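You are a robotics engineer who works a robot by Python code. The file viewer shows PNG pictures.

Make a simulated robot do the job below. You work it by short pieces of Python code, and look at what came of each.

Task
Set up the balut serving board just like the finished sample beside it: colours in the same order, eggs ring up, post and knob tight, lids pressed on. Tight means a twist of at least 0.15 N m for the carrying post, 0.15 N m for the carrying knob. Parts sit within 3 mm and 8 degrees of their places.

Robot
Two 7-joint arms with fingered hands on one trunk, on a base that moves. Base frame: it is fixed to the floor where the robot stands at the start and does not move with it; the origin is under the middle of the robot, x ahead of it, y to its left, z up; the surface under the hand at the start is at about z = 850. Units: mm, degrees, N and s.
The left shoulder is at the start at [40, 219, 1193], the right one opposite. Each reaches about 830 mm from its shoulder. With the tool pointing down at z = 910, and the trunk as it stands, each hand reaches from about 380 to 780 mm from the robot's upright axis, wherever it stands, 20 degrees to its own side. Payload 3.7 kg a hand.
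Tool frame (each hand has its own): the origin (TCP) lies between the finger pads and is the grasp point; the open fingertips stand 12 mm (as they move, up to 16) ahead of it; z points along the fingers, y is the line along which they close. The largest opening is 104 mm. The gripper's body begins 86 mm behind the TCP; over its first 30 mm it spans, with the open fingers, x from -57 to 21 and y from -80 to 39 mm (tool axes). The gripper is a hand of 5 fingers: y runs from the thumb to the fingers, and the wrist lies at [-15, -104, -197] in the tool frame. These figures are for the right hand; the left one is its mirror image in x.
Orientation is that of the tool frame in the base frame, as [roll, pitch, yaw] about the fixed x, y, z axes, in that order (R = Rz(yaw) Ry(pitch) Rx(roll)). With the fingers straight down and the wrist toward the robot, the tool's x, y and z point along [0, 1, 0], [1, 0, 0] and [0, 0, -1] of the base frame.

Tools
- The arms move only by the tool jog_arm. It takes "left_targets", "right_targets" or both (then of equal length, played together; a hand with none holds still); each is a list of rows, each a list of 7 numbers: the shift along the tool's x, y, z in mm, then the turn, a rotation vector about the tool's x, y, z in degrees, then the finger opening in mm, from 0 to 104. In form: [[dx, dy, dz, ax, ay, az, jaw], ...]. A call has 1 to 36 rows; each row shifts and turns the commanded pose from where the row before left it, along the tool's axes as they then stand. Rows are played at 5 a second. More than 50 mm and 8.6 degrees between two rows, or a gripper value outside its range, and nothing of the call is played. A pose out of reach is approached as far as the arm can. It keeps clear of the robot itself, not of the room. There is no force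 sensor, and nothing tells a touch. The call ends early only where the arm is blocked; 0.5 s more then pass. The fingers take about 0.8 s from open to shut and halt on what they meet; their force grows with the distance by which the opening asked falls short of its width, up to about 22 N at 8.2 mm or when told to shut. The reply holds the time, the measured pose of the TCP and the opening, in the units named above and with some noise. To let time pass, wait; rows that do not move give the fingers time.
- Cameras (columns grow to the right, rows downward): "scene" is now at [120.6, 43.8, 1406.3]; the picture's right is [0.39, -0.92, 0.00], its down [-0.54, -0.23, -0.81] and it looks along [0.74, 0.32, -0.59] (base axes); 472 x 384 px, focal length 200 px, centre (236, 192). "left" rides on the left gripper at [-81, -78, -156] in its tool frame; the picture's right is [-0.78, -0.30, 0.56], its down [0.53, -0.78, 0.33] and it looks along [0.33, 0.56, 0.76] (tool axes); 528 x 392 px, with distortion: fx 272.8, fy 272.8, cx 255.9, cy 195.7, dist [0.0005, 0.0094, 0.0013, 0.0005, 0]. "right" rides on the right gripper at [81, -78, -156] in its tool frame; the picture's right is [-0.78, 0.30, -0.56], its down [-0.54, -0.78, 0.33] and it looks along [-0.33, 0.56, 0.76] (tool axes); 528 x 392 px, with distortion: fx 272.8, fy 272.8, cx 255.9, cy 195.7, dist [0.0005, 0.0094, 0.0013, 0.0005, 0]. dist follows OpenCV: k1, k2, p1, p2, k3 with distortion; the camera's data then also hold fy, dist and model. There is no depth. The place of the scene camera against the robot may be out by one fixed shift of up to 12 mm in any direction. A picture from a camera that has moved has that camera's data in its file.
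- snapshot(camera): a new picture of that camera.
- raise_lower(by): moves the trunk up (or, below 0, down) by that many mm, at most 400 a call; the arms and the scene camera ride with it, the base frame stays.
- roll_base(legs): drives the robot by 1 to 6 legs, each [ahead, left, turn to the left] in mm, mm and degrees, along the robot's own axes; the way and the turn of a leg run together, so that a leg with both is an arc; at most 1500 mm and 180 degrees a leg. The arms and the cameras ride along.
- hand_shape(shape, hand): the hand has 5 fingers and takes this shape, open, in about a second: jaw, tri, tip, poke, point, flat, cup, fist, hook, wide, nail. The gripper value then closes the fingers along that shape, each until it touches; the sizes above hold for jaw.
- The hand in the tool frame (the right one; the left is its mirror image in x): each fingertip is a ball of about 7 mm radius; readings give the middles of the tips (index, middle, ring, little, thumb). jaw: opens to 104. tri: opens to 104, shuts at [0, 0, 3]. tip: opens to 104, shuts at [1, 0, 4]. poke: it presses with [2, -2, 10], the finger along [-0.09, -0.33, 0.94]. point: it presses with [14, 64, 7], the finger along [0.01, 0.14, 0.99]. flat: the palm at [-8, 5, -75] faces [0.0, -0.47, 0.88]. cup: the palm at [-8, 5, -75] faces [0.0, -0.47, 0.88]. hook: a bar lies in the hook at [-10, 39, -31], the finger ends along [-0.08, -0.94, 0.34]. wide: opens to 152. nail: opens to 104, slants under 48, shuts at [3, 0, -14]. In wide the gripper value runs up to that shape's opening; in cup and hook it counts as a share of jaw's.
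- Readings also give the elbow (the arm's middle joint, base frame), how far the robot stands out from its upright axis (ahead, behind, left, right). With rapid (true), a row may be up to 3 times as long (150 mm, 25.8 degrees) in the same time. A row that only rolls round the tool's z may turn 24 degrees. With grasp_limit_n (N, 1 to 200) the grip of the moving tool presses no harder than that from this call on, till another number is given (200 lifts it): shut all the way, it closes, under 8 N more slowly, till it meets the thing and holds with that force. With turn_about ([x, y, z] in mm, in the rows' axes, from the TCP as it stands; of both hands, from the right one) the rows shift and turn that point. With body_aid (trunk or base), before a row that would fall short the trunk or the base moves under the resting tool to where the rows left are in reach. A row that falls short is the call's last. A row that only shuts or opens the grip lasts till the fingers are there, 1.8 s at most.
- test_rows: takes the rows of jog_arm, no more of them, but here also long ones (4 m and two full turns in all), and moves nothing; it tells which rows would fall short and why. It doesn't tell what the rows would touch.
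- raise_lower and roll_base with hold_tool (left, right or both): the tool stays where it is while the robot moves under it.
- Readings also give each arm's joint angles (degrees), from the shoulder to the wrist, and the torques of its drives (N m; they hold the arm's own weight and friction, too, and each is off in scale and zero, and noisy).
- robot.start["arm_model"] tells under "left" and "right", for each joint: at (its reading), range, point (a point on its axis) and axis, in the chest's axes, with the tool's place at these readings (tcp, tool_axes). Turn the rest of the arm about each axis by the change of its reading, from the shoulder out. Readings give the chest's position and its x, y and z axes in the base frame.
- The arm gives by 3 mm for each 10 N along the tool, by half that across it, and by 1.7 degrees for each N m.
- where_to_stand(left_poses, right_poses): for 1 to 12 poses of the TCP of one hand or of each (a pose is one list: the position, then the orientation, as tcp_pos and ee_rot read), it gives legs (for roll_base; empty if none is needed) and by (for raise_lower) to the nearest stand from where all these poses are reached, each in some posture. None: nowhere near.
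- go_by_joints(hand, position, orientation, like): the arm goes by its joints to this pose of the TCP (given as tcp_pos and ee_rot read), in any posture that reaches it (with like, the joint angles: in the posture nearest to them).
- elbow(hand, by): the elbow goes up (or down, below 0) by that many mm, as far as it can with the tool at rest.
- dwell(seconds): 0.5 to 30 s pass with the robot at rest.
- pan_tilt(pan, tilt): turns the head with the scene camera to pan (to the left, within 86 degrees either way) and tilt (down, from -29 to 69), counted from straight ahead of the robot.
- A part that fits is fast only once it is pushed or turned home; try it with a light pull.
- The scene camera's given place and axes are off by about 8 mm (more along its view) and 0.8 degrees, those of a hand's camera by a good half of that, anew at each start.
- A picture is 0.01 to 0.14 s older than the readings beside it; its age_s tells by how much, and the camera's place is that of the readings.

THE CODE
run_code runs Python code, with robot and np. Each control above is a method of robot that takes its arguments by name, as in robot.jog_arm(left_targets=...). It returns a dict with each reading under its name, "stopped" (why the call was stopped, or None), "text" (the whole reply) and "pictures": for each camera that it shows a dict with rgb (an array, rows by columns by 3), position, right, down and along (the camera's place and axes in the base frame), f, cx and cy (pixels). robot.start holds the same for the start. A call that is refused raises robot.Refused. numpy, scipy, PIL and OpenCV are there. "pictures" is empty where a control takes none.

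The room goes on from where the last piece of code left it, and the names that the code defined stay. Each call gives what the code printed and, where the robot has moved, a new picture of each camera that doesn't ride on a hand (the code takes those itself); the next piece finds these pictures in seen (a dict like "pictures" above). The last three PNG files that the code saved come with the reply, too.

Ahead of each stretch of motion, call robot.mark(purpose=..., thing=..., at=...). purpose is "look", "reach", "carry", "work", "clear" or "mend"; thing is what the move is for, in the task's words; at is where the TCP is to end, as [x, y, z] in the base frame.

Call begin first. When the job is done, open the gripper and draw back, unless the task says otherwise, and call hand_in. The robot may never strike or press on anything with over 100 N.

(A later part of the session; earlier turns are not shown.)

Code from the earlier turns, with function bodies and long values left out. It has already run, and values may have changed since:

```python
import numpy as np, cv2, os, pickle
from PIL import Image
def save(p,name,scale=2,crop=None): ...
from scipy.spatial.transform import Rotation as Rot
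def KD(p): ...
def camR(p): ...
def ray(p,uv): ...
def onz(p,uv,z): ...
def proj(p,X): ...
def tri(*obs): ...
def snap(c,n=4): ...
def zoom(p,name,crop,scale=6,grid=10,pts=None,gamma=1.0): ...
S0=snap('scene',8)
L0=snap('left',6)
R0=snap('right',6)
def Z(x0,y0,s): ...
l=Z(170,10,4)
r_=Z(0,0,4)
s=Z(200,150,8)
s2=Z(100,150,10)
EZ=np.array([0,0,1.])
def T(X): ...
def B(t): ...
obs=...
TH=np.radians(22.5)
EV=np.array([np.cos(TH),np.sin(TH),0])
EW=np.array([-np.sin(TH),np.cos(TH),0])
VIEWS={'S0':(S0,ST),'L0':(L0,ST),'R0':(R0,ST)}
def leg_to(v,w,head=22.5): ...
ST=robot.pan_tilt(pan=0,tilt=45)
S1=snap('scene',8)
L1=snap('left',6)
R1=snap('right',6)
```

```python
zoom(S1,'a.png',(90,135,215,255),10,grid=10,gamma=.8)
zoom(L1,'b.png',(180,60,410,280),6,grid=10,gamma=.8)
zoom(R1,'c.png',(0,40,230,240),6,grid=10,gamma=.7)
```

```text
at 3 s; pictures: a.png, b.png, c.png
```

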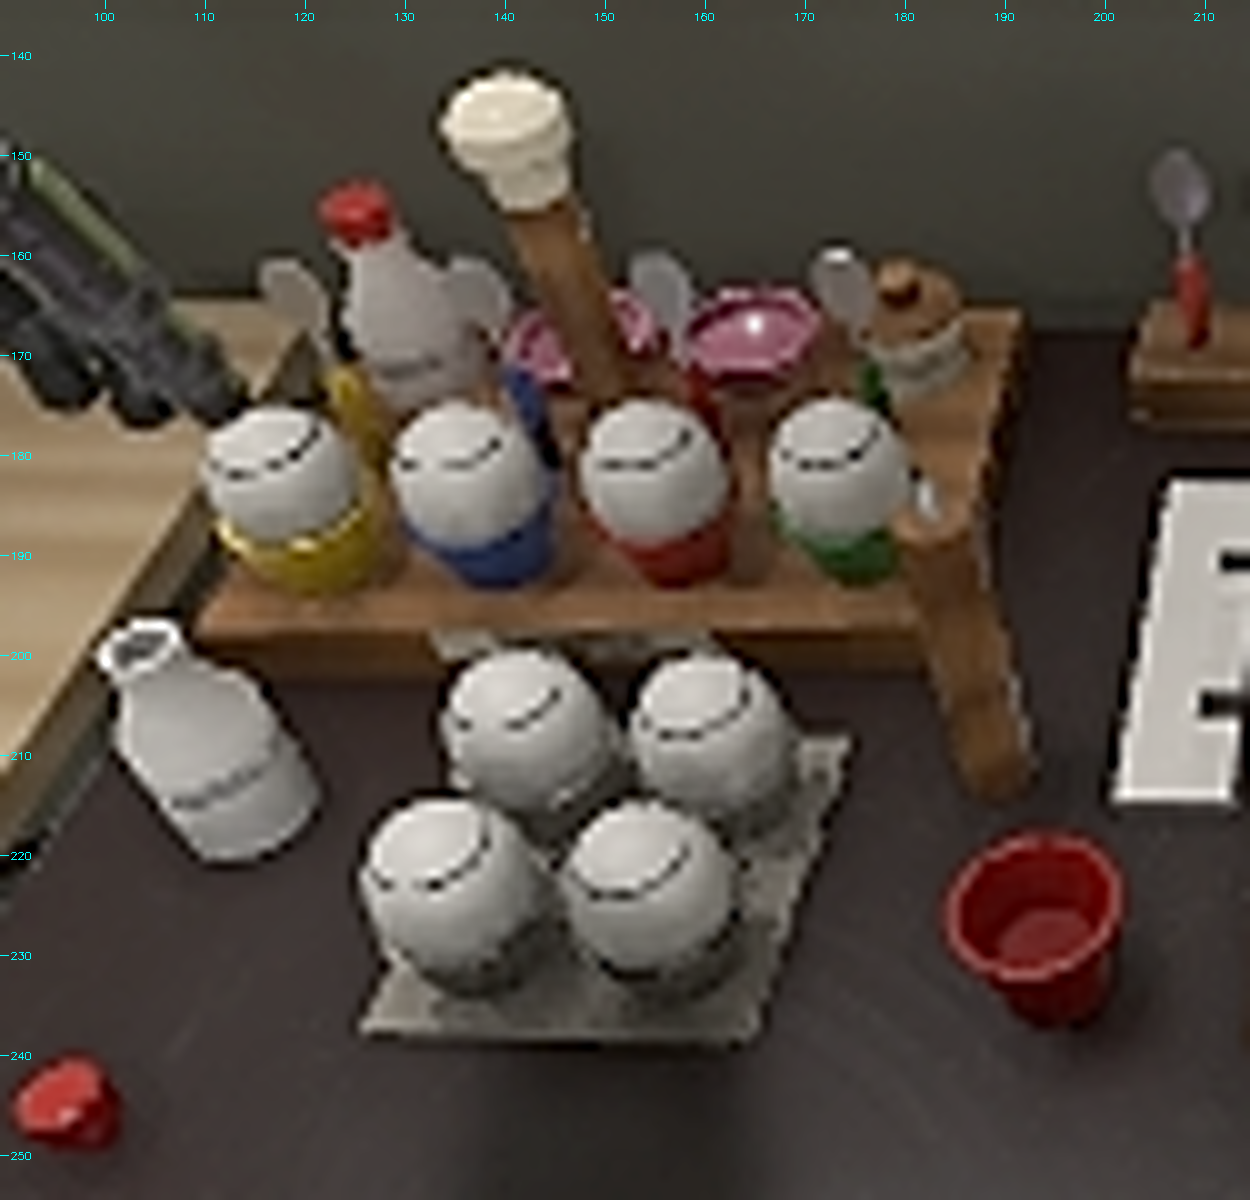

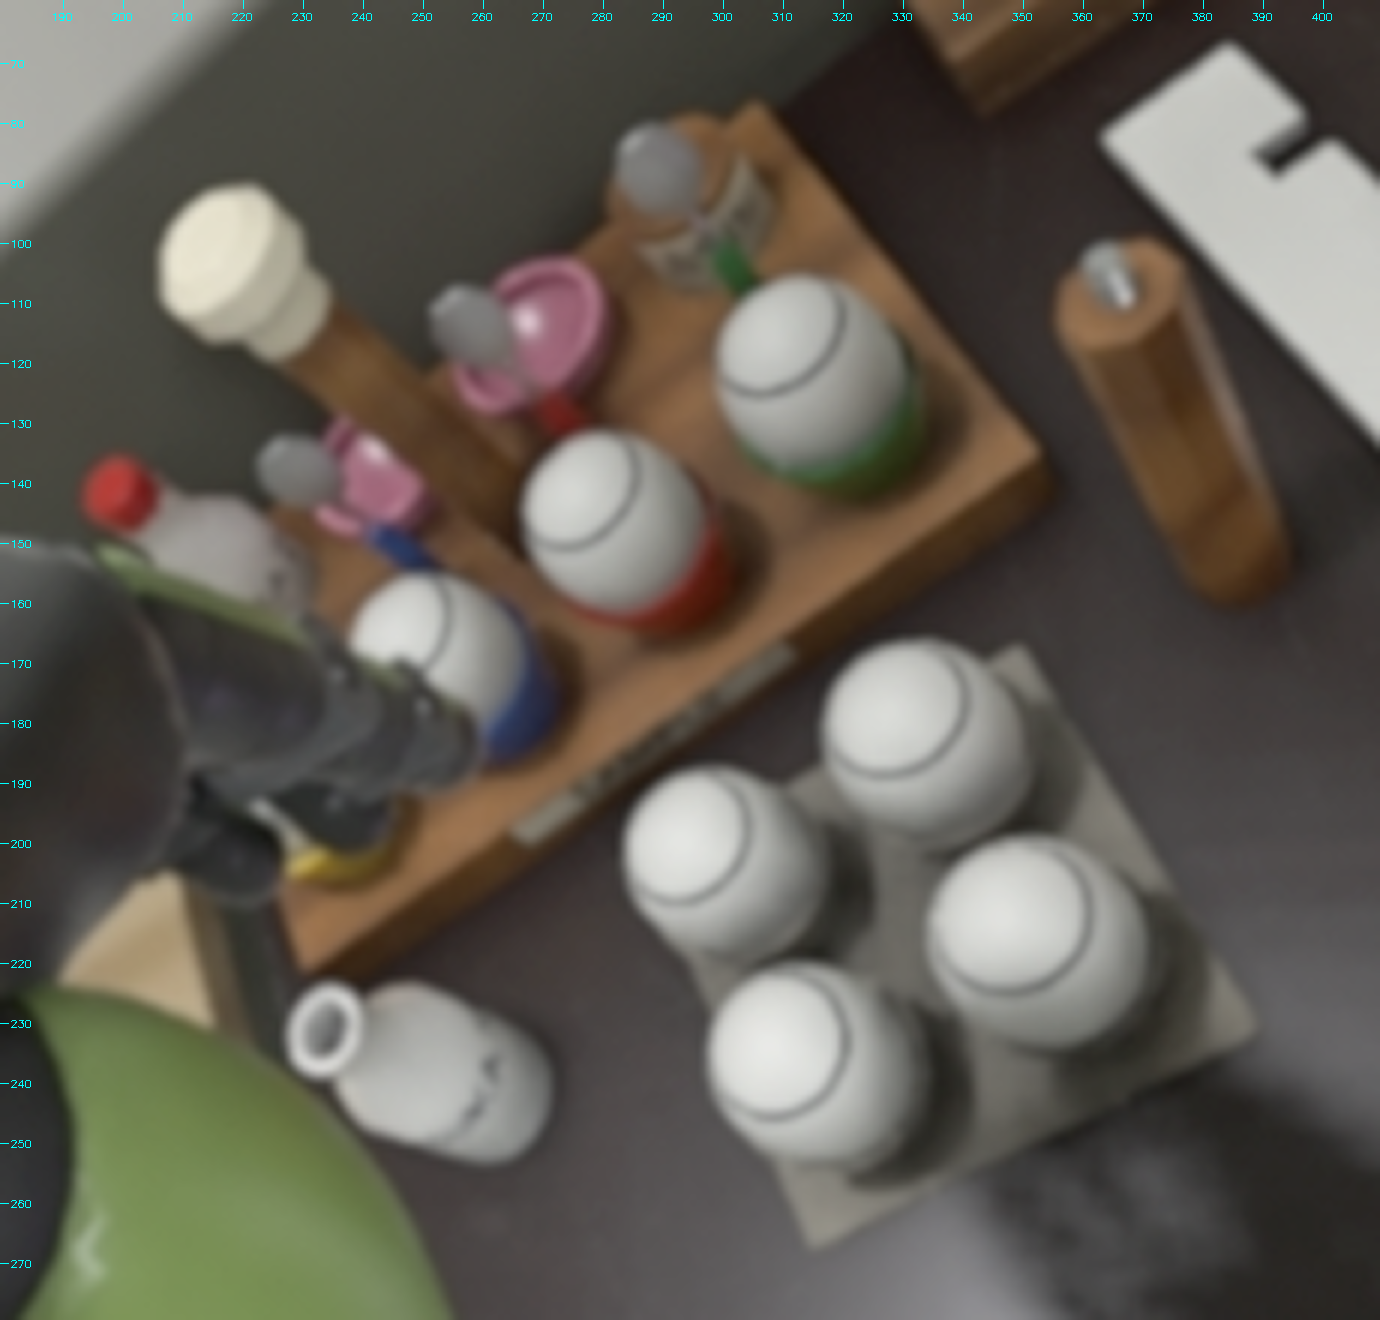

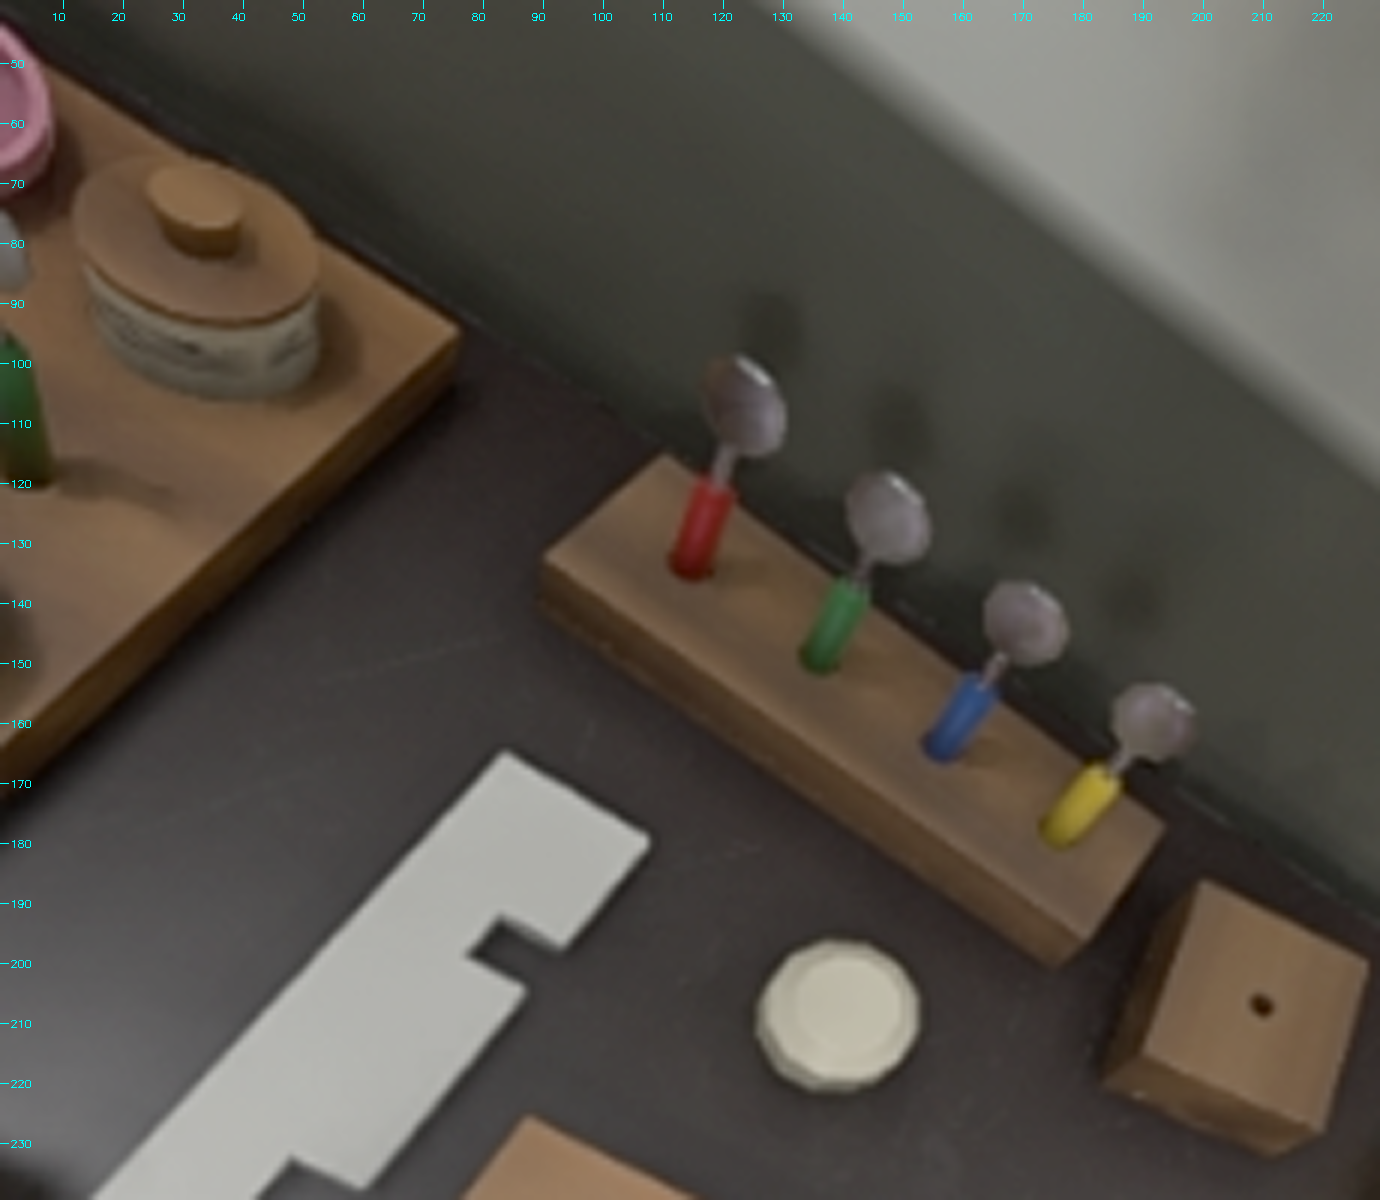

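```python
from scipy.optimize import least_squares
from scipy.ndimage import map_coordinates, gaussian_filter
l1=Z(100,0,3);r1=Z(0,0,3);s1=Z(0,80,3);lz=Z(180,60,6);rz=Z(0,40,6);sz=Z(90,135,10)
PTS={'BR':[('L0',l(735,141)),('R0',r_(514,555)),('S0',s(712,458)),('S1',s1(887,347))],
'FR':[('L0',l(1152,226)),('R0',r_(432,990)),('S0',s(789,741)),('S1',s1(920,480))],
'h4':[('L0',l(860,253)),('R0',r_(368,738)),('S0',s(666,590)),('R1',r1(601,1070)),('S1',s1(868,408))],
'h3':[('L0',l(755,386)),('R0',r_(144,694)),('S0',s(524,586)),('R1',r1(483,1022)),('S1',s1(807,407.5))],
'h2':[('L0',l(655,514)),('S0',s(383,584)),('R1',r1(351,969)),('S1',s1(746,407))],
'h1':[('L0',l(557,638)),('S0',s(244,581)),('R1',r1(202,909)),('L1',l1(1206,297)),('S1',s1(686,407))],
'FL':[('L0',l(665,824)),('S0',s(146,733)),('S1',s1(645,480))],
'BL':[('L0',l(378,607)),('S0',s(183,451)),('R1',rz(528,1115)),('L1',l1(974,237)),('S1',s1(658,345))],
'block':[('L0',l(400,289)),('R0',r_(228,183)),('S0',s(452,306)),('R1',rz(1262,1005))],
'st1a':[('L0',l(290,582)),('R1',rz(505,750)),('L1',lz(1100,140)),('S1',sz(1168,478))],
'st1b':[('L0',l(476,737)),('R1',r1(97,817)),('L1',l1(1044,379)),('S0',s(136,588))],
'st1c':[('L0',l(421,805)),('L1',l1(961,433)),('S0',s(49,586)),('S1',sz(1112,802))],
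'st1d':[('R1',rz(652,840)),('L1',lz(1228,42)),('S0',s(168,381))],
'st2a':[('R0',r_(728,750)),('R1',r1(812,1081)),('S0',s(936,567)),('S1',s1(982,394))],
'st2b':[('R0',r_(808,768)),('R1',r1(860,1104)),('S0',s(1024,568)),('S1',s1(1018,394))],
'st2c':[('R0',r_(696,1108)),('S0',s(1056,853)),('S1',s1(1036,525))],
'sBR':[('R1',rz(460,328)),('L1',lz(757,100)),('S1',sz(1024,310))],
'rackFL':[('R1',rz(543,558)),('L1',l1(688,173)),('S1',sz(1130,374))],
'yellow':[('L0',l(531,126)),('R0',r_(495,310)),('S0',s(632,312)),('R1',r1(757,723))],
}
PTS['st1a']=PTS['st1a'][1:];PTS['st1d'].append(('L0',l(290,582)))
CAL={'S':np.zeros(6),'L':np.zeros(6),'R':np.zeros(6)}
def corr(p,c,extra=None):
    R=camR(p);U,_,Vt=np.linalg.svd(R);R=U@Vt
    pos=np.array(p['position'])+R@c[:3];R2=R@Rot.from_rotvec(np.radians(c[3:])).as_matrix()
    if extra is not None:
        pos=pos+extra[:3];R2=Rot.from_rotvec(np.radians(extra[3:])).as_matrix()@R2
    q=dict(p);q.update(position=pos,right=R2[:,0],down=R2[:,1],along=R2[:,2]);return q
def pj(p,X):
    Xc=(np.atleast_2d(X)-p['position'])@camR(p);x=Xc[:,0]/Xc[:,2];y=Xc[:,1]/Xc[:,2]
    d=p.get('dist',np.zeros(5));r2=x*x+y*y;k=1+d[0]*r2+d[1]*r2*r2
    xd=x*k+2*d[2]*x*y+d[3]*(r2+2*x*x);yd=y*k+d[2]*(r2+2*y*y)+2*d[3]*x*y
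    return np.c_[xd*p['f']+p['cx'],yd*p.get('fy',p['f'])+p['cy']]
names=list(PTS);vn=list(VIEWS)
X0=np.array([tri(*[(VIEWS[v][0],uv) for v,uv in PTS[n]])[0] for n in names])
def res(x,show=False):
    cal=dict(zip('SLR',x[:18].reshape(3,6)));ex=dict(zip(vn,x[18:18+6*len(vn)].reshape(-1,6)));X=x[18+6*len(vn):].reshape(-1,3)
    cams={v:corr(VIEWS[v][0],cal[v[0]],ex[v]) for v in vn};o=[]
    for n,Xi in zip(names,X):
        e=[(pj(cams[v],Xi)[0]-uv) for v,uv in PTS[n]]
        if show: print(n,T(Xi),[(v,np.round(k,1).tolist()) for (v,_),k in zip(PTS[n],e)])
        o+=[k/.4 for k in e]
    o+=[cal['S']/[6,6,9,.6,.6,.6],cal['L']/[3,3,4,.35,.35,.35],cal['R']/[3,3,4,.35,.35,.35]]
    o+=[ex[v]/[.5,.5,.5,.08,.08,.08] for v in vn]
    return np.concatenate(o)
sol=least_squares(res,np.r_[np.zeros(18+6*len(vn)),X0.ravel()],loss='soft_l1')
res(sol.x,True);np.set_printoptions(precision=2);print(sol.x[:18].reshape(3,6));print(sol.x[18:18+36].reshape(-1,6))
for v in VIEWS:
    p,st=VIEWS[v]
    if v[0]!='S':
        h='left' if v[0]=='L' else 'right';R=Rot.from_euler('xyz',st[h+'_ee_rot'],degrees=True).as_matrix()
        print(v,R.T@(p['position']-st[h+'_tcp_pos']),(R.T@camR(p)).ravel())
```

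```text
BR [ 756.2 -202.7  867.2] [('L0', [0.2, -0.0]), ('R0', [0.1, -0.0]), ('S0', [-0.3, 0.1]), ('S1', [-0.8, -0.3])]
FR [ 571.8 -202.1  865.7] [('L0', [-0.2, -0.2]), ('R0', [-0.1, -0.1]), ('S0', [-0.0, 0.4]), ('S1', [0.3, 0.3])]
h4 [ 662.2 -165.7  866.9] [('L0', [0.1, 0.0]), ('R0', [-0.0, -0.0]), ('S0', [0.2, -0.2]), ('R1', [-0.0, -0.0]), ('S1', [-0.1, -0.0])]
h3 [663.  -99.3 866.5] [('L0', [0.1, -0.1]), ('R0', [-0.2, 0.0]), ('S0', [0.1, 0.1]), ('R1', [0.1, -0.1]), ('S1', [-0.0, 0.0])]
h2 [663.2 -32.7 866.7] [('L0', [-0.1, -0.0]), ('S0', [0.0, 0.0]), ('R1', [-0.0, 0.0]), ('S1', [0.1, 0.1])]
h1 [663.9  33.6 866.7] [('L0', [-0.1, -0.1]), ('S0', [-0.2, 0.1]), ('R1', [0.0, -0.0]), ('L1', [0.1, 0.1]), ('S1', [0.0, -0.1])]
FL [569.6  70.3 870.1] [('L0', [-0.0, 0.0]), ('S0', [-0.1, -0.1]), ('S1', [0.2, 0.0])]
BL [759.1  69.1 866. ] [('L0', [0.1, 0.5]), ('S0', [0.1, 0.1]), ('R1', [-0.1, -0.1]), ('L1', [-0.0, -0.4]), ('S1', [0.5, 0.1])]
block [882.2 -77.3 875.1] [('L0', [0.0, -0.1]), ('R0', [-0.1, 0.1]), ('S0', [0.1, -0.1]), ('R1', [-0.0, -0.1])]
st1a [843.9 127.9 845.8] [('R1', [-0.1, -0.0]), ('L1', [-0.1, -0.2]), ('S1', [0.2, 0.7])]
st1b [681.2  88.6 845.7] [('L0', [-0.1, -0.7]), ('R1', [0.2, 0.9]), ('L1', [-0.3, 0.4]), ('S0', [-0.3, -0.3])]
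st1c [678.4 129.5 849. ] [('L0', [0.1, -0.0]), ('L1', [-0.0, -0.1]), ('S0', [0.0, -0.2]), ('S1', [-0.1, 0.3])]
st1d [841.9  86.8 847.9] [('R1', [0.1, -0.1]), ('L1', [0.4, -0.1]), ('S0', [-0.2, 0.1]), ('L0', [-0.2, 0.4])]
st2a [ 696.7 -306.8  849.7] [('R0', [-0.0, -0.1]), ('R1', [-0.3, 0.0]), ('S0', [0.5, -0.0]), ('S1', [0.1, -0.2])]
st2b [ 696.  -346.8  849.9] [('R0', [0.1, 0.1]), ('R1', [0.1, 0.0]), ('S0', [-0.1, 0.1]), ('S1', [-0.2, -0.1])]
st2c [ 537.2 -309.3  842.3] [('R0', [0.0, 0.1]), ('S0', [0.4, -0.1]), ('S1', [-0.7, 0.0])]
sBR [932.9 199.  865.6] [('R1', [0.0, 0.2]), ('L1', [-0.2, -0.0]), ('S1', [-0.2, -0.1])]
rackFL [867.3 138.5 903.6] [('R1', [-0.1, -0.4]), ('L1', [12.3, 0.3]), ('S1', [0.3, -3.9])]
yellow [ 863.3 -176.5  884.4] [('L0', [-0.5, 0.2]), ('R0', [0.2, 0.0]), ('S0', [-0.1, -0.0]), ('R1', [0.0, 0.3])]
[[ 1.66  6.04 -3.38 -0.11 -0.84 -0.01]
 [-3.22  0.73  0.64 -0.01 -0.44 -0.01]
 [ 0.93  1.33 -0.43 -0.15  0.1  -0.06]]
[[-0.08 -0.04  0.07 -0.    0.01 -0.01]
 [ 0.18  0.13  0.16  0.01 -0.05  0.07]
 [-0.17  0.02 -0.01 -0.    0.04 -0.01]
 [ 0.05  0.01 -0.1   0.01 -0.    0.01]
 [-0.13 -0.12 -0.14 -0.01  0.04 -0.06]
 [ 0.16  0.    0.02  0.01 -0.03  0.01]]
L0 [ -81.4   -78.98 -157.76] [-0.78  0.54  0.33 -0.3  -0.78  0.56  0.55  0.33  0.76]
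R0 [  80.57  -78.57 -154.12] [-0.78 -0.53 -0.34  0.29 -0.78  0.56 -0.56  0.33  0.76]
L1 [ -82.23  -77.01 -154.48] [-0.78  0.53  0.33 -0.3  -0.78  0.56  0.56  0.33  0.76]
R1 [  81.77  -78.9  -154.36] [-0.77 -0.54 -0.34  0.3  -0.78  0.56 -0.56  0.33  0.76]
at 3 s; pictures: none, as the robot has not moved
```

```python
CAL=dict(zip('SLR',sol.x[:18].reshape(3,6)))
rs=[robot.snapshot(camera='left') for i in range(12)]
print(rs[0].keys())
for k in ['left_tcp_pos','left_ee_rot','left_opening','left_joint torques','left_joint angles','robot x, y, heading','chest position']:
    if k in rs[0]: a=np.array([q[k] for q in rs]);print(k,a.mean(0),a.std(0))
a=np.array([q['pictures']['left']['position'] for q in rs]);print(a.mean(0),a.std(0))
a=np.array([q['pictures']['left']['along'] for q in rs]);print(a.mean(0),a.std(0)*57.3)
print(rs[-1]['text'])
a=np.array([q['pictures']['left']['rgb'] for q in rs],float);print(a.std(0).mean())
print(ST['text'])
```

```text
dict_keys(['stopped', 'text', 'taken', 'pictures'])
[ 348.9  380.6 1258.4] [0. 0. 0.]
[ 0.39  0.52 -0.76] [0. 0. 0.]
taken
3.095442871423393
time_s: 3.5
left_tcp_pos: [388.9, 485.3, 1103.5]
left_ee_rot: [-179.9, 0.2, 112.3]
left_opening: 103.6
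left_shape: jaw
left_fingertips: [[-5.3, 57.9, 3.3], [10.7, 59.2, 3.7], [28.2, 59.1, -0.1], [43.2, 56.7, -19.3], [-0.3, -59.5, 1.7]]
left_joint angles: [62.5, 71.8, -32.9, 129.8, 73.4, -95.7, 47.9]
left_joint torques: [6.24, 5.31, 3.98, -0.98, -0.45, 0.6, 0.01]
left_elbow: [62.3, 587.1, 1159.6]
right_tcp_pos: [688.4, 238.8, 1153.0]
right_ee_rot: [-179.9, 0.0, 112.2]
right_opening: 104.1
right_shape: jaw
right_fingertips: [[6.3, 58.2, 3.7], [-10.9, 59.8, 4.0], [-27.4, 58.7, -0.1], [-43.0, 56.5, -19.5], [0.4, -58.6, 2.2]]
right_joint angles: [101.1, 17.9, -76.7, 79.2, -115.0, 89.9, -121.5]
right_joint torques: [20.47, 0.28, 7.49, -1.11, -0.39, -0.31, 0.04]
right_elbow: [555.6, -89.9, 1256.9]
trunk travel left (down, up): [-430.0, 42.0]
robot x, y, heading: [129.4, 52.2, 22.1]
stands out: [664.0, 322.0, 594.0, 368.0]
chest position: [130.0, 55.7, 1191.5]
chest axes: [[0.925, 0.3799, -0.0023], [-0.3799, 0.925, -0.0014], [0.0016, 0.0022, 1.0]]
head pan, tilt: [0.0, 44.9]
at 3 s; pictures: none, as the robot has not moved
```

```python
RT=np.array([EV,EW,EZ]).T   # table->base
def toT(p):
    q=dict(p)
    for k in ['position','right','down','along']: q[k]=RT.T@np.array(p[k])
    return q
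def cam(v,extra=None): return corr(toT(VIEWS[v][0]),CAL[v[0]],extra)
def circ(c,r,n=40,a0=0,a1=360):
    a=np.radians(np.linspace(a0,a1,n,endpoint=(a1-a0)<360));P=np.c_[c[0]+r*np.cos(a),c[1]+r*np.sin(a),np.full(n,c[2],float)]
    return P,np.c_[-np.sin(a),np.cos(a),np.zeros(n)],np.c_[np.cos(a),np.sin(a),np.zeros(n)]
def normals(p,P,Tn,Out):
    uv=pj(p,P);t=pj(p,P+Tn*.1)-uv;n=np.c_[t[:,1],-t[:,0]];n/=np.linalg.norm(n,axis=1)[:,None]+1e-12
    o=pj(p,P+Out*.1)-uv;n*=np.where((n*o).sum(1)<0,-1,1)[:,None];return uv,n
def edges(img,uv,n,rng=2.5,pol=0,thr=4):
    ts=np.arange(-rng-.75,rng+.76,.25);Q=uv[:,None,:]+ts[None,:,None]*n[:,None,:]
    tg=np.c_[-n[:,1],n[:,0]];prof=0
    for o in (-.6,0,.6):
        q=Q+o*tg[:,None,:]
        prof=prof+np.stack([map_coordinates(img[...,c],[q[...,1],q[...,0]],order=3,mode='nearest',prefilter=False) for c in range(img.shape[2])],-1)/3
    g=(prof[:,4:]-prof[:,:-4]);tt=ts[2:-2]
    m=np.linalg.norm(g,axis=2)/np.sqrt(img.shape[2]) if pol==0 else np.maximum(pol*g.mean(2),0)
    i=np.argmax(m*np.exp(-.5*(tt/(1.5*rng))**2),1);ar=np.arange(len(i))
    for _ in range(2):
        i=np.clip(i,1,len(tt)-2);i=i+np.argmax(np.c_[m[ar,i-1],m[ar,i],m[ar,i+1]],1)-1
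    ok=(i>0)&(i<len(tt)-1);i=np.clip(i,1,len(tt)-2)
    a,b,c=m[ar,i-1],m[ar,i],m[ar,i+1];d=tt[i]+.25*np.clip(.5*(a-c)/np.minimum(a-2*b+c,-1e-6),-1,1)
    H,W=img.shape[:2];ok&=(b>thr)&(uv[:,0]>3)&(uv[:,0]<W-4)&(uv[:,1]>3)&(uv[:,1]<H-4)
    return uv+d[:,None]*n,ok
IM={}
def img(v):
    if v not in IM: IM[v]=(VIEWS[v][0]['rgb']/255.)**1.6*255*1.5
    return IM[v]
# board shape: [half depth, half width, pitch, vF, vM, vB, rF, rM, rB1, rB2, rB4]
SH=np.array([93,136,66.3,-55,0,55,18,5.5,20,16,21.]);BP=np.array([663.3,-66,866.6,-.3])
def b2t(bp,P):
    a=np.radians(bp[3]);R=np.array([[np.cos(a),-np.sin(a),0],[np.sin(a),np.cos(a),0],[0,0,1]]);return np.array(P)@R.T+bp[:3],R
def holes(sh):
    o={}
    for i in range(4):
        w=(1.5-i)*sh[2];o['F%d'%(i+1)]=([sh[3],w,0],sh[6]);o['M%d'%(i+1)]=([sh[4],w,0],sh[7]);o['B%d'%(i+1)]=([sh[5],w,0],[sh[8],sh[9],sh[9],sh[10]][i])
    return o
def board(bp,sh,skip=()):
    Ps=[];Ts=[];Os=[];pol=[]
    for k,(c,r) in holes(sh).items():
        if k in skip: continue
        n=14 if k[0]=='M' else 36;P,t,o=circ(c,r,n);Ps.append(P);Ts.append(t);Os.append(o);pol+=[1]*n
    s=np.linspace(-.95,.95,30)
    for sg in (1,-1):
        Ps.append(np.c_[np.full(30,sg*sh[0]),s*sh[1],0*s]);Ts.append(np.tile([0,1,0],(30,1)));Os.append(np.tile([sg,0,0],(30,1)))
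        Ps.append(np.c_[s*sh[0],np.full(30,sg*sh[1]),0*s]);Ts.append(np.tile([1,0,0],(30,1)));Os.append(np.tile([0,sg,0],(30,1)));pol+=[-1]*60
    P,R=b2t(bp,np.vstack(Ps));return P,np.vstack(Ts)@R.T,np.vstack(Os)@R.T,np.array(pol)
def mask_poly(v,poly):
    m=np.zeros(VIEWS[v][0]['rgb'].shape[:2],np.uint8);cv2.fillPoly(m,[np.array(poly,np.int32)],1);return m
def woodmask(v):
    a=VIEWS[v][0]['rgb'].astype(float);R_,G,Bl=a[...,0],a[...,1],a[...,2]
    return (R_>G*1.12)&(R_<G*1.75)&(G>Bl*1.12)&(G<Bl*2.2)&(R_>70)
def meas_board(v,p,bp,sh,rng,skip=()):
    P,t,o,pol=board(bp,sh,skip);uv,n=normals(p,P,t,o);E=uv.copy();ok=np.zeros(len(P),bool)
    for q in (1,-1):
        k=pol==q;E[k],ok[k]=edges(img(v),uv[k],n[k],rng,q)
    wm=woodmask(v);q=np.round(E+n*pol[:,None]*2.5).astype(int);H,W=wm.shape
    ok&=wm[np.clip(q[:,1],0,H-1),np.clip(q[:,0],0,W-1)]&(((P-p['position'])@p['along'])>30)
    return E,n,ok
del PTS['rackFL'];names=list(PTS)
XP=np.array([tri(*[(cam(v),uv) for v,uv in PTS[n]])[0] for n in names]);EX={v:np.zeros(6) for v in VIEWS}
def bundle(vs,rngs=(3,2,1.5),skips={}):
    global CAL,SH,BP,XP
    for rng in rngs:
        M={v:meas_board(v,cam(v,EX[v]),BP,SH,rng,skips.get(v,())) for v in vs};TV={v:toT(VIEWS[v][0]) for v in vs}
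        def unpack(x):
            return dict(zip('SLR',x[:18].reshape(3,6))),x[18:22],x[22:33],dict(zip(vs,x[33:33+6*len(vs)].reshape(-1,6))),x[33+6*len(vs):].reshape(-1,3)
        def f(x):
            cal,bp,sh,ex,X=unpack(x);cs={v:corr(TV[v],cal[v[0]],ex[v]) for v in vs};o=[];Pc={}
            for v in vs:
                E,n,ok=M[v];sk=skips.get(v,())
                if sk not in Pc: Pc[sk]=board(bp,sh,sk)[0]
                e=((pj(cs[v],Pc[sk][ok])-E[ok])*n[ok]).sum(1);o.append(np.sign(e)*np.sqrt(np.log1p((e/.4)**2))*.5)
            for nme,Xi in zip(names,X):
                for v,uv in PTS[nme]:
                    if v in cs: e=pj(cs[v],Xi)[0]-uv;o.append(np.sign(e)*np.sqrt(np.log1p((e/.6)**2)*2))
            o+=[cal['S']/[6,6,9,.6,.6,.6],cal['L']/[3,3,4,.35,.35,.35],cal['R']/[3,3,4,.35,.35,.35]]
            o+=[ex[v]/[.7,.7,.7,.1,.1,.1] for v in vs];return np.concatenate(o)
        x0=np.r_[np.ravel([CAL[k] for k in 'SLR']),BP,SH,np.ravel([EX[v] for v in vs]),XP.ravel()]
        so=least_squares(f,x0,max_nfev=12);CAL,BP,SH,ex,XP=unpack(so.x);EX.update(ex)
    for v in vs:
        E,n,ok=M[v];e=((pj(cam(v,EX[v]),board(BP,SH,skips.get(v,()))[0][ok])-E[ok])*n[ok]).sum(1);print(v,ok.sum(),'%.2f'%np.median(abs(e)) if ok.sum() else '',EX[v])
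    print(CAL,BP,SH)
import time;t0=time.time()
bundle(list(VIEWS),(5,3,2,1.5));print(time.time()-t0)
zoom(VIEWS['R1'][0],'a.png',(0,200,260,392),5,pts=pj(cam('R1',EX['R1']),board(BP,SH)[0]))
zoom(VIEWS['L0'][0],'b.png',(250,30,480,230),5,pts=pj(cam('L0',EX['L0']),board(BP,SH)[0]))
for n,X in zip(names,XP):print(n,X)
```

```text
S0 455 0.11 [-0.28  0.02  0.14  0.01  0.01  0.  ]
L0 464 0.12 [ 0.38  0.11  0.03  0.03 -0.06  0.07]
R0 229 0.09 [-0.27  0.19  0.22  0.02  0.02  0.  ]
S1 461 0.12 [ 0.18 -0.04 -0.22  0.01 -0.01  0.02]
L1 119 0.04 [-0.27 -0.14  0.04 -0.01  0.02 -0.06]
R1 341 0.13 [ 0.25 -0.13 -0.2  -0.03 -0.04 -0.01]
{'S': array([ 1.14,  5.76, -2.93, -0.02, -0.73, -0.06]), 'L': array([-2.4 , -0.03,  0.19,  0.1 , -0.57,  0.01]), 'R': array([ 0.65,  1.49, -1.01, -0.03,  0.28, -0.02])} [666.06 -67.   867.13  -0.43] [ 92.68 135.91  66.39 -56.35  -2.08  54.22  17.17   5.44  21.57  17.15  21.65]
52.14571809768677
BR [ 756.85 -203.35  868.66]
FR [ 572.56 -202.77  866.41]
h4 [ 663.15 -166.41  867.64]
h3 [663.93 -99.97 867.24]
h2 [664.25 -33.38 867.44]
h1 [664.93  32.8  867.61]
FL [570.51  69.47 871.05]
BL [760.03  68.29 867.18]
block [882.8  -78.01 876.77]
st1a [844.76 126.95 847.42]
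st1b [682.08  87.59 846.87]
st1c [679.62 128.52 849.86]
st1d [842.78  85.83 849.55]
st2a [ 697.8  -307.59  850.67]
st2b [ 697.04 -347.58  850.94]
st2c [ 538.04 -309.81  843.58]
sBR [933.52 197.79 867.53]
yellow [ 864.04 -177.08  886.06]
at 3 s; pictures: a.png, b.png
```

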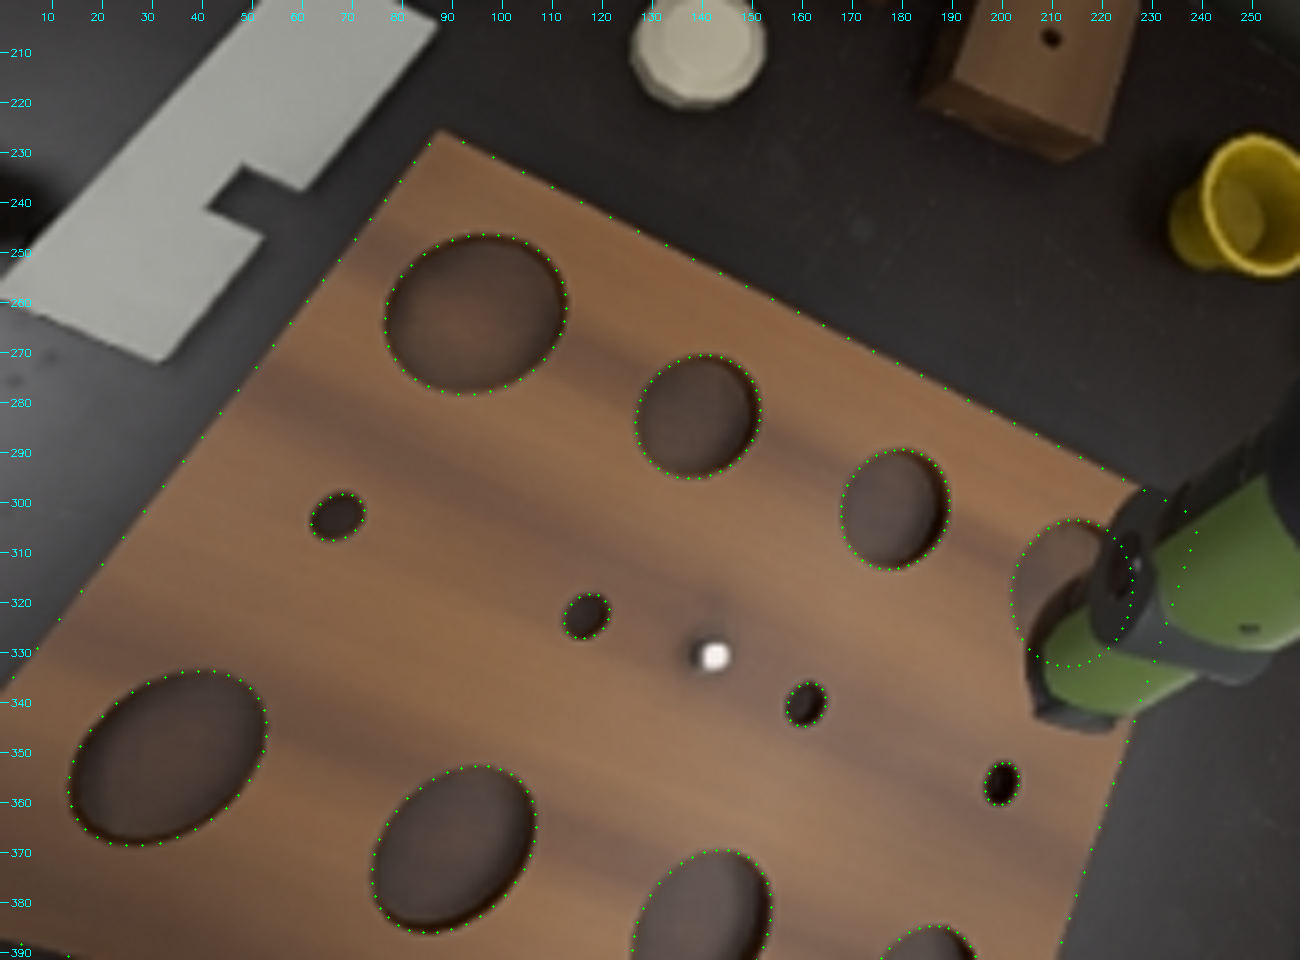

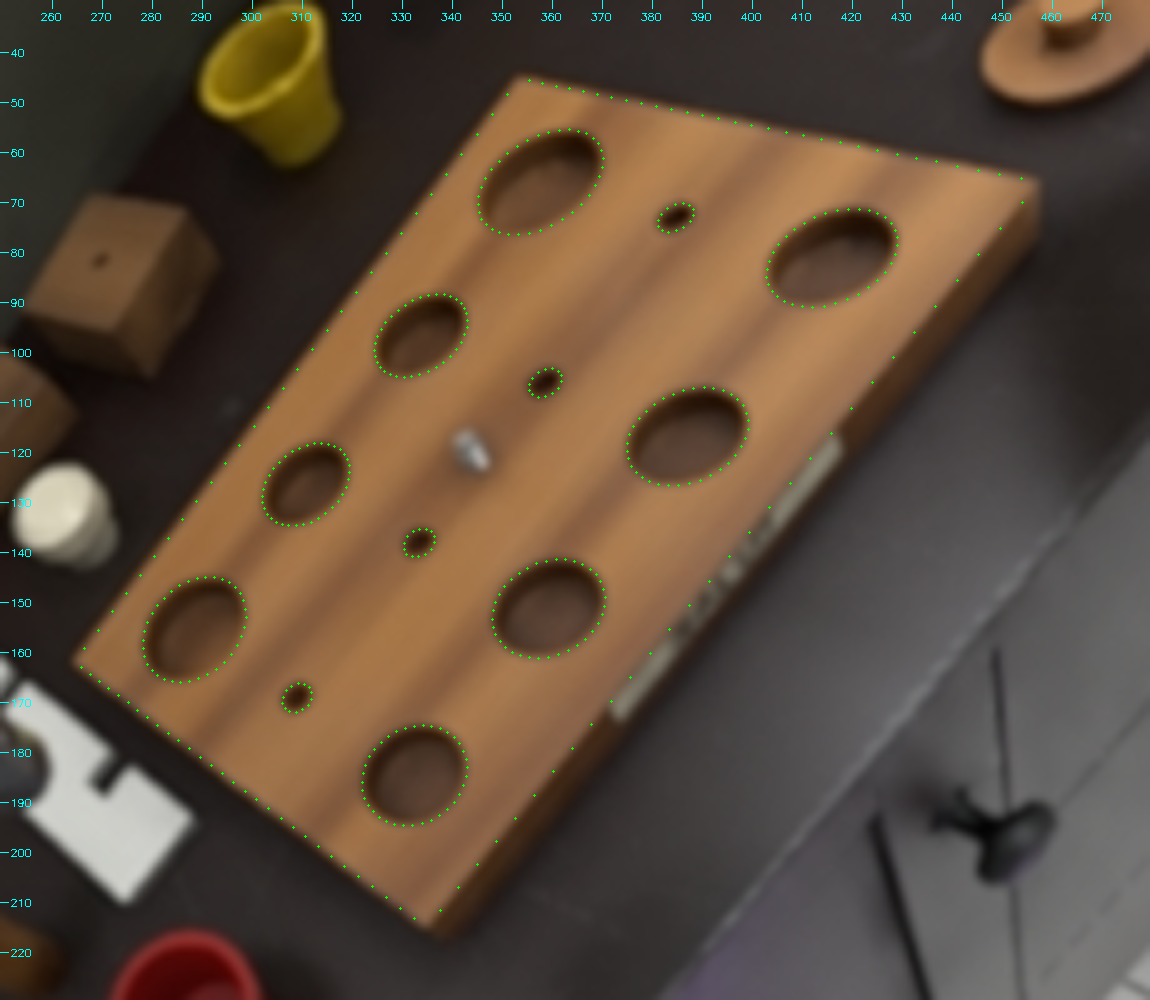

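```python
def C(v): return cam(v,EX.get(v))
def t3(*o): X,e=tri(*[(C(v),uv) for v,uv in o]);return X,e
for n,o in dict(
 posttop=[('L1',lz(1120,294)),('S1',sz(931,519))],
 stud=[('L1',lz(1103,260)),('S1',sz(920,485)),('S0',s2(919,437))],
 sknob=[('L1',lz(217,250)),('S1',sz(505,112))],
 knob=[('R1',rz(843,1008)),('L0',l(363,487)),('L1',l1(991,112))],
 bstud=[('R1',(142.8,330.6)),('L0',(342.2,117.5))],
 bottle=[('L1',lz(324,1031)),('S1',sz(142,648)),('S0',s2(245,570))],
 scap=[('L1',lz(111,490)),('S1',sz(352,203))],
 e1=[('L1',lz(892,708)),('S1',sz(694,692))],e2=[('L1',lz(688,836)),('S1',sz(506,686))],
 e3=[('L1',lz(1012,916)),('S1',sz(631,850))],e4=[('L1',lz(780,1045)),('S1',sz(431,843))],
 se4=[('L1',lz(780,335)),('S1',sz(826,432))],se3=[('L1',lz(582,489)),('S1',sz(639,432))],
 ssp4=[('L1',lz(660,168)),('S1',sz(842,288))],ssp3=[('L1',lz(470,327)),('S1',sz(660,288))],
 spR=[('R1',rz(745,406)),('L1',l1(697,63)),('L0',l(78,505))],spY=[('R1',rz(1153,722)),('L0',l(220,320))],
 spRtop=[('R1',rz(735,355)),('L1',l1(690,35)),('S1',sz(1176,149))],
 spRh=[('R1',rz(716,484)),('L1',l1(720,115))],spRb=[('R1',rz(692,567)),('L1',l1(737,162))],
 spYb=[('R1',rz(1060,832)),('L0',l(303,402))],
 red=[('L1',l1(1036,517)),('L0',l(468,891)),('S1',sz(1035,905))],
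 lid=[('L0',l(1180,79)),('R0',r_(606,932))],slid=[('R1',rz(195,197)),('S1',sz(897,272))],
 jar=[('R0',r_(914,988)),('S0',s(1234,695)),('S1',s1(1110,459))],
 pink=[('R0',r_(921,774)),('S0',s(1141,540)),('S1',s1(1070,380))],
 sFR=[('L1',lz(1040,450)),('S0',s2(940,580))],sFL=[('L1',lz(306,972)),('S1',sz(192,635))],
 ).items(): print(n,*t3(*o))
print('cap',onz(C('S1'),sz(60,1094),864),onz(C('S0'),s2(150,936),864))
print('pink2',onz(C('S1'),s1(1207,320),872));print('green',t3(('R0',r_(1207,556)),('S1',s1(1164,265))));print('blue',onz(C('S0'),Z(330,150,9)(858,443),886))
print('wall',onz(C('R1'),rz(1190,803),848),onz(C('R1'),rz(560,380),848),onz(C('L1'),lz(800,85),848))
```

```text
posttop [697.96 170.61 967.09] [0.2, 0.2]
stud [698.57 171.   978.79] [0.2, 1.5, 1.3]
sknob [ 839.58  332.18 1022.27] [0.3, 0.3]
knob [819.38  22.   868.99] [0.7, 0.5, 1.1]
bstud [666.19 -67.05 880.24] [0.2, 0.2]
bottle [683.51 428.56 923.91] [0.4, 0.2, 0.3]
scap [885.1  430.21 954.15] [0.6, 0.6]
e1 [684.78 258.57 901.6 ] [0.1, 0.1]
e2 [683.33 318.3  905.99] [0.2, 0.2]
e3 [621.52 259.86 901.18] [0.4, 0.4]
e4 [622.51 321.06 902.76] [0.0, 0.0]
se4 [781.06 231.01 930.3 ] [0.1, 0.1]
se3 [779.25 295.99 931.46] [0.3, 0.3]
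ssp4 [834.42 232.21 953.3 ] [0.6, 0.6]
ssp3 [835.49 298.84 952.15] [0.2, 0.2]
spR [909.97 119.39 943.6 ] [0.5, 0.7, 0.8]
spY [899.65  -0.64 944.88] [0.3, 0.3]
spRtop [902.5  119.51 966.47] [3.3, 1.9, 1.9]
spRh [910.25 119.21 906.75] [1.3, 1.3]
spRb [909.84 119.19 868.81] [0.8, 0.8]
spYb [898.52  -0.67 872.61] [0.6, 0.6]
red [610.84 137.61 886.35] [0.4, 0.6, 0.7]
lid [ 601.23 -260.63  864.58] [0.4, 0.4]
slid [892.11 231.92 917.  ] [0.1, 0.1]
jar [ 588.34 -389.52  883.06] [0.2, 0.8, 1.0]
pink [ 697.45 -398.46  872.42] [0.7, 1.4, 1.8]
sFR [757.12 191.69 857.62] [1.9, 1.9]
sFL [739.44 462.29 871.  ] [0.3, 0.3]
cap [559.35 422.37 864.  ] [561.1  422.24 864.  ]
pink2 [ 798.62 -610.78  872.  ]
green (array([ 886.07, -594.54,  889.67]), [0.1, 0.1])
blue [ 798.12 -775.94  886.  ]
wall [948.23 -34.18 848.  ] [950.26 179.28 848.  ] [948.38 182.61 848.  ]
at 3 s; pictures: none, as the robot has not moved
```

```python
AN=np.linspace(0,2*np.pi,72,endpoint=False)
def rings(pose,prof):
    # pose: x,y,z,(tilt about x, tilt about y in deg); prof: [(r,z),..]
    prof=np.array(prof,float);P=np.stack([prof[:,0,None]*np.cos(AN),prof[:,0,None]*np.sin(AN),prof[:,1,None]+0*AN],-1).reshape(-1,3)
    if len(pose)>3: P=P@Rot.from_rotvec(np.radians([pose[3],pose[4],0])).as_matrix().T
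    return P+pose[:3]
def hullpts(uv,step=1.5):
    h=cv2.convexHull(uv.astype(np.float32))[:,0].astype(float);c=h.mean(0);h2=np.vstack([h,h[:1]]);d=np.r_[0,np.cumsum(np.linalg.norm(np.diff(h2,axis=0),axis=1))]
    s=np.arange(0,d[-1],step);g=lambda s:np.c_[np.interp(s%d[-1],d,h2[:,0]),np.interp(s%d[-1],d,h2[:,1])]
    q=g(s);t=g(s+.4)-g(s-.4);n=np.c_[t[:,1],-t[:,0]];n/=np.linalg.norm(n,axis=1)[:,None];n*=np.sign(((q-c)*n).sum(1))[:,None]
    return q,n,h.astype(np.float32)
def outline(p,pose,pieces,step=1.5):
    # pieces: list of (prof, always_visible)
    H=[hullpts(pj(p,rings(pose,pr)),step) for pr,_ in pieces];out=[]
    for i,(q,n,h) in enumerate(H):
        keep=np.ones(len(q),bool)
        if not pieces[i][1]:
            for j,(_,_,hj) in enumerate(H):
                if j!=i: keep&=np.array([cv2.pointPolygonTest(hj,(float(a),float(b)),True)<-.7 for a,b in q])
        out.append((q[keep],n[keep]))
    return out
def fitobj(vs,fn,x0,sig,rngs=(4,2.5,1.5,1.5),inside=None,cams=None,verbose=True,masks={}):
    # fn(x)->(pose,pieces); sig: prior sigma of each number; inside(v)->mask of the thing's colour
    x=np.array(x0,float);x0=x.copy();sig=np.array(sig,float);cams=cams or {v:C(v) for v in vs};free=sig>0
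    for rng in rngs:
        pose,pcs=fn(x);M=[]
        for v in vs:
            mk=inside(v) if inside else None
            for i,(q,n) in enumerate(outline(cams[v],pose,pcs)):
                if len(q)==0: continue
                E,ok=edges(img(v),q,n,rng)
                Hh,W=img(v).shape[:2]
                if mk is not None:
                    k=np.round(E-1.5*n).astype(int);ok&=mk[np.clip(k[:,1],0,Hh-1),np.clip(k[:,0],0,W-1)]
                if v in masks:
                    k=np.round(E).astype(int);ok&=~(masks[v][np.clip(k[:,1],0,Hh-1),np.clip(k[:,0],0,W-1)]>0)
                if ok.any(): M.append((v,i,E[ok],n[ok]))
        def raw(xx):
            pose,pcs=fn(xx);Ps=[rings(pose,pr) for pr,_ in pcs]
            return np.concatenate([(pj(cams[v],Ps[i])@n.T).max(0)-(E*n).sum(1) for v,i,E,n in M])
        def f(y):
            xx=x.copy();xx[free]=y;e=raw(xx);sc=max(.35,rng/4)
            return np.r_[np.sign(e)*np.sqrt(np.log1p((e/sc)**2)),(y-x0[free])/sig[free]]
        so=least_squares(f,x[free],diff_step=None,max_nfev=15);x[free]=so.x
    e=raw(x)
    if verbose: print(x,'n',len(e),'med %.2f'%np.median(abs(e)),'sd',np.sqrt(np.diag(np.linalg.inv(so.jac.T@so.jac)))[:5])
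    return x
def tiles(items,name,size=440,cols=3,gamma=.75):
    T_=[]
    for v,pose,pcs,*cc in items:
        p=cc[0] if cc else C(v);q=np.vstack([a for a,_ in outline(p,pose,pcs,2.)]);c=(q.min(0)+q.max(0))/2;hw=max((q.max(0)-q.min(0)).max()/2*1.35,14);sc=size/(2*hw)
        A=np.array([[sc,0,size/2-sc*c[0]],[0,sc,size/2-sc*c[1]]]);im=cv2.warpAffine((255*(VIEWS[v][0]['rgb']/255.)**gamma).astype(np.uint8),A,(size,size),flags=cv2.INTER_CUBIC)
        for a in q@A[:,:2].T+A[:,2]: cv2.circle(im,(int(round(a[0])),int(round(a[1]))),1,(0,255,255),-1)
        cv2.putText(im,v,(5,18),0,.6,(255,255,0),2);T_.append(im)
    while len(T_)%cols: T_.append(T_[0]*0)
    Image.fromarray(np.vstack([np.hstack(T_[i:i+cols]) for i in range(0,len(T_),cols)])).save(name)
ZT=847.3
def cupfn(x): return x[:3],[([(x[3],x[4]),(x[3],x[4]-2.5)],True),([(x[5],0),(x[5],x[6])],False),([(x[5],x[6]),(x[3]-2,x[4]-2.5)],False)]
xr=fitobj(['L0','L1','S1','S0'],cupfn,[611,137.6,ZT,23,39,16,10],[5,5,3,3,3,3,5])
xy=fitobj(['L0','R0','R1','S1'],cupfn,[864,-177,ZT,23,39,16,10],[5,5,3,3,3,3,5])
tiles([(v,*cupfn(xr)) for v in ['L0','L1','S1']]+[(v,*cupfn(xy)) for v in ['L0','R0','R1']],'a.png')
def dishfn(x): return x[:3],[([(x[3],x[4]),(x[3],x[4]-3)],True),([(x[5],0),(x[5],x[6])],False),([(x[5],x[6]),(x[3]-3,x[4]-8),(x[3]-1,x[4]-3)],False)]
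xp=fitobj(['R0','R1','S1','S0'],dishfn,[697.5,-398,ZT,26,25,16,10],[5,5,1,3,3,3,5])
def jarfn(x): return x[:3],[([(x[3],0),(x[3],x[4])],True)]
xj=fitobj(['R0','S1','S0'],jarfn,[588,-389.5,ZT,20,36],[5,5,1,3,3])
tiles([(v,*dishfn(xp)) for v in ['R0','R1','S1']]+[(v,*jarfn(xj)) for v in ['R0','S0','S1']],'b.png')
def postfn(x): return x[:3],[([(x[3],0),(x[3],x[4])],True)]
xpo=fitobj(['L1','S1','S0'],postfn,[698,170.6,ZT,12,120],[5,5,1,3,3])
def knobfn(x): return x[:3],[([(x[3],x[4]),(x[3],x[5]-3),(x[3]-3,x[5])],True),([(x[6],0),(x[6],x[4])],False)]
xk=fitobj(['L0','L1','R1','S1'],knobfn,[815,22,ZT,18,17,33,13],[5,5,1,3,5,5,3])
tiles([(v,*postfn(xpo)) for v in ['L1','S0','S1']]+[(v,*knobfn(xk)) for v in ['L0','L1','R1']],'c.png')
```

```text
[612.49 138.24 846.44  26.32  39.97  18.12  10.  ] n 244 med 0.10 sd [0.13 0.07 1.48 0.05 1.47]
[ 865.26 -177.94  842.26   26.12   43.97   16.32    7.58] n 260 med 0.13 sd [0.2  0.1  0.41 0.07 0.38]
[ 696.73 -398.18  848.72   27.78   28.61   12.28   10.  ] n 182 med 0.19 sd [0.21 0.31 0.86 0.09 0.92]
[ 588.47 -389.63  844.54   21.02   40.97] n 132 med 0.18 sd [0.23 0.32 0.61 0.16 0.65]
[699.48 170.56 847.9   12.74 116.92] n 171 med 0.16 sd [0.35 0.09 0.85 0.07 0.93]
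[818.53  21.95 843.22  18.67  27.98  31.46  13.49] n 211 med 0.13 sd [0.17 0.09 0.41 0.1  0.45]
at 3 s; pictures: a.png, b.png, c.png
```

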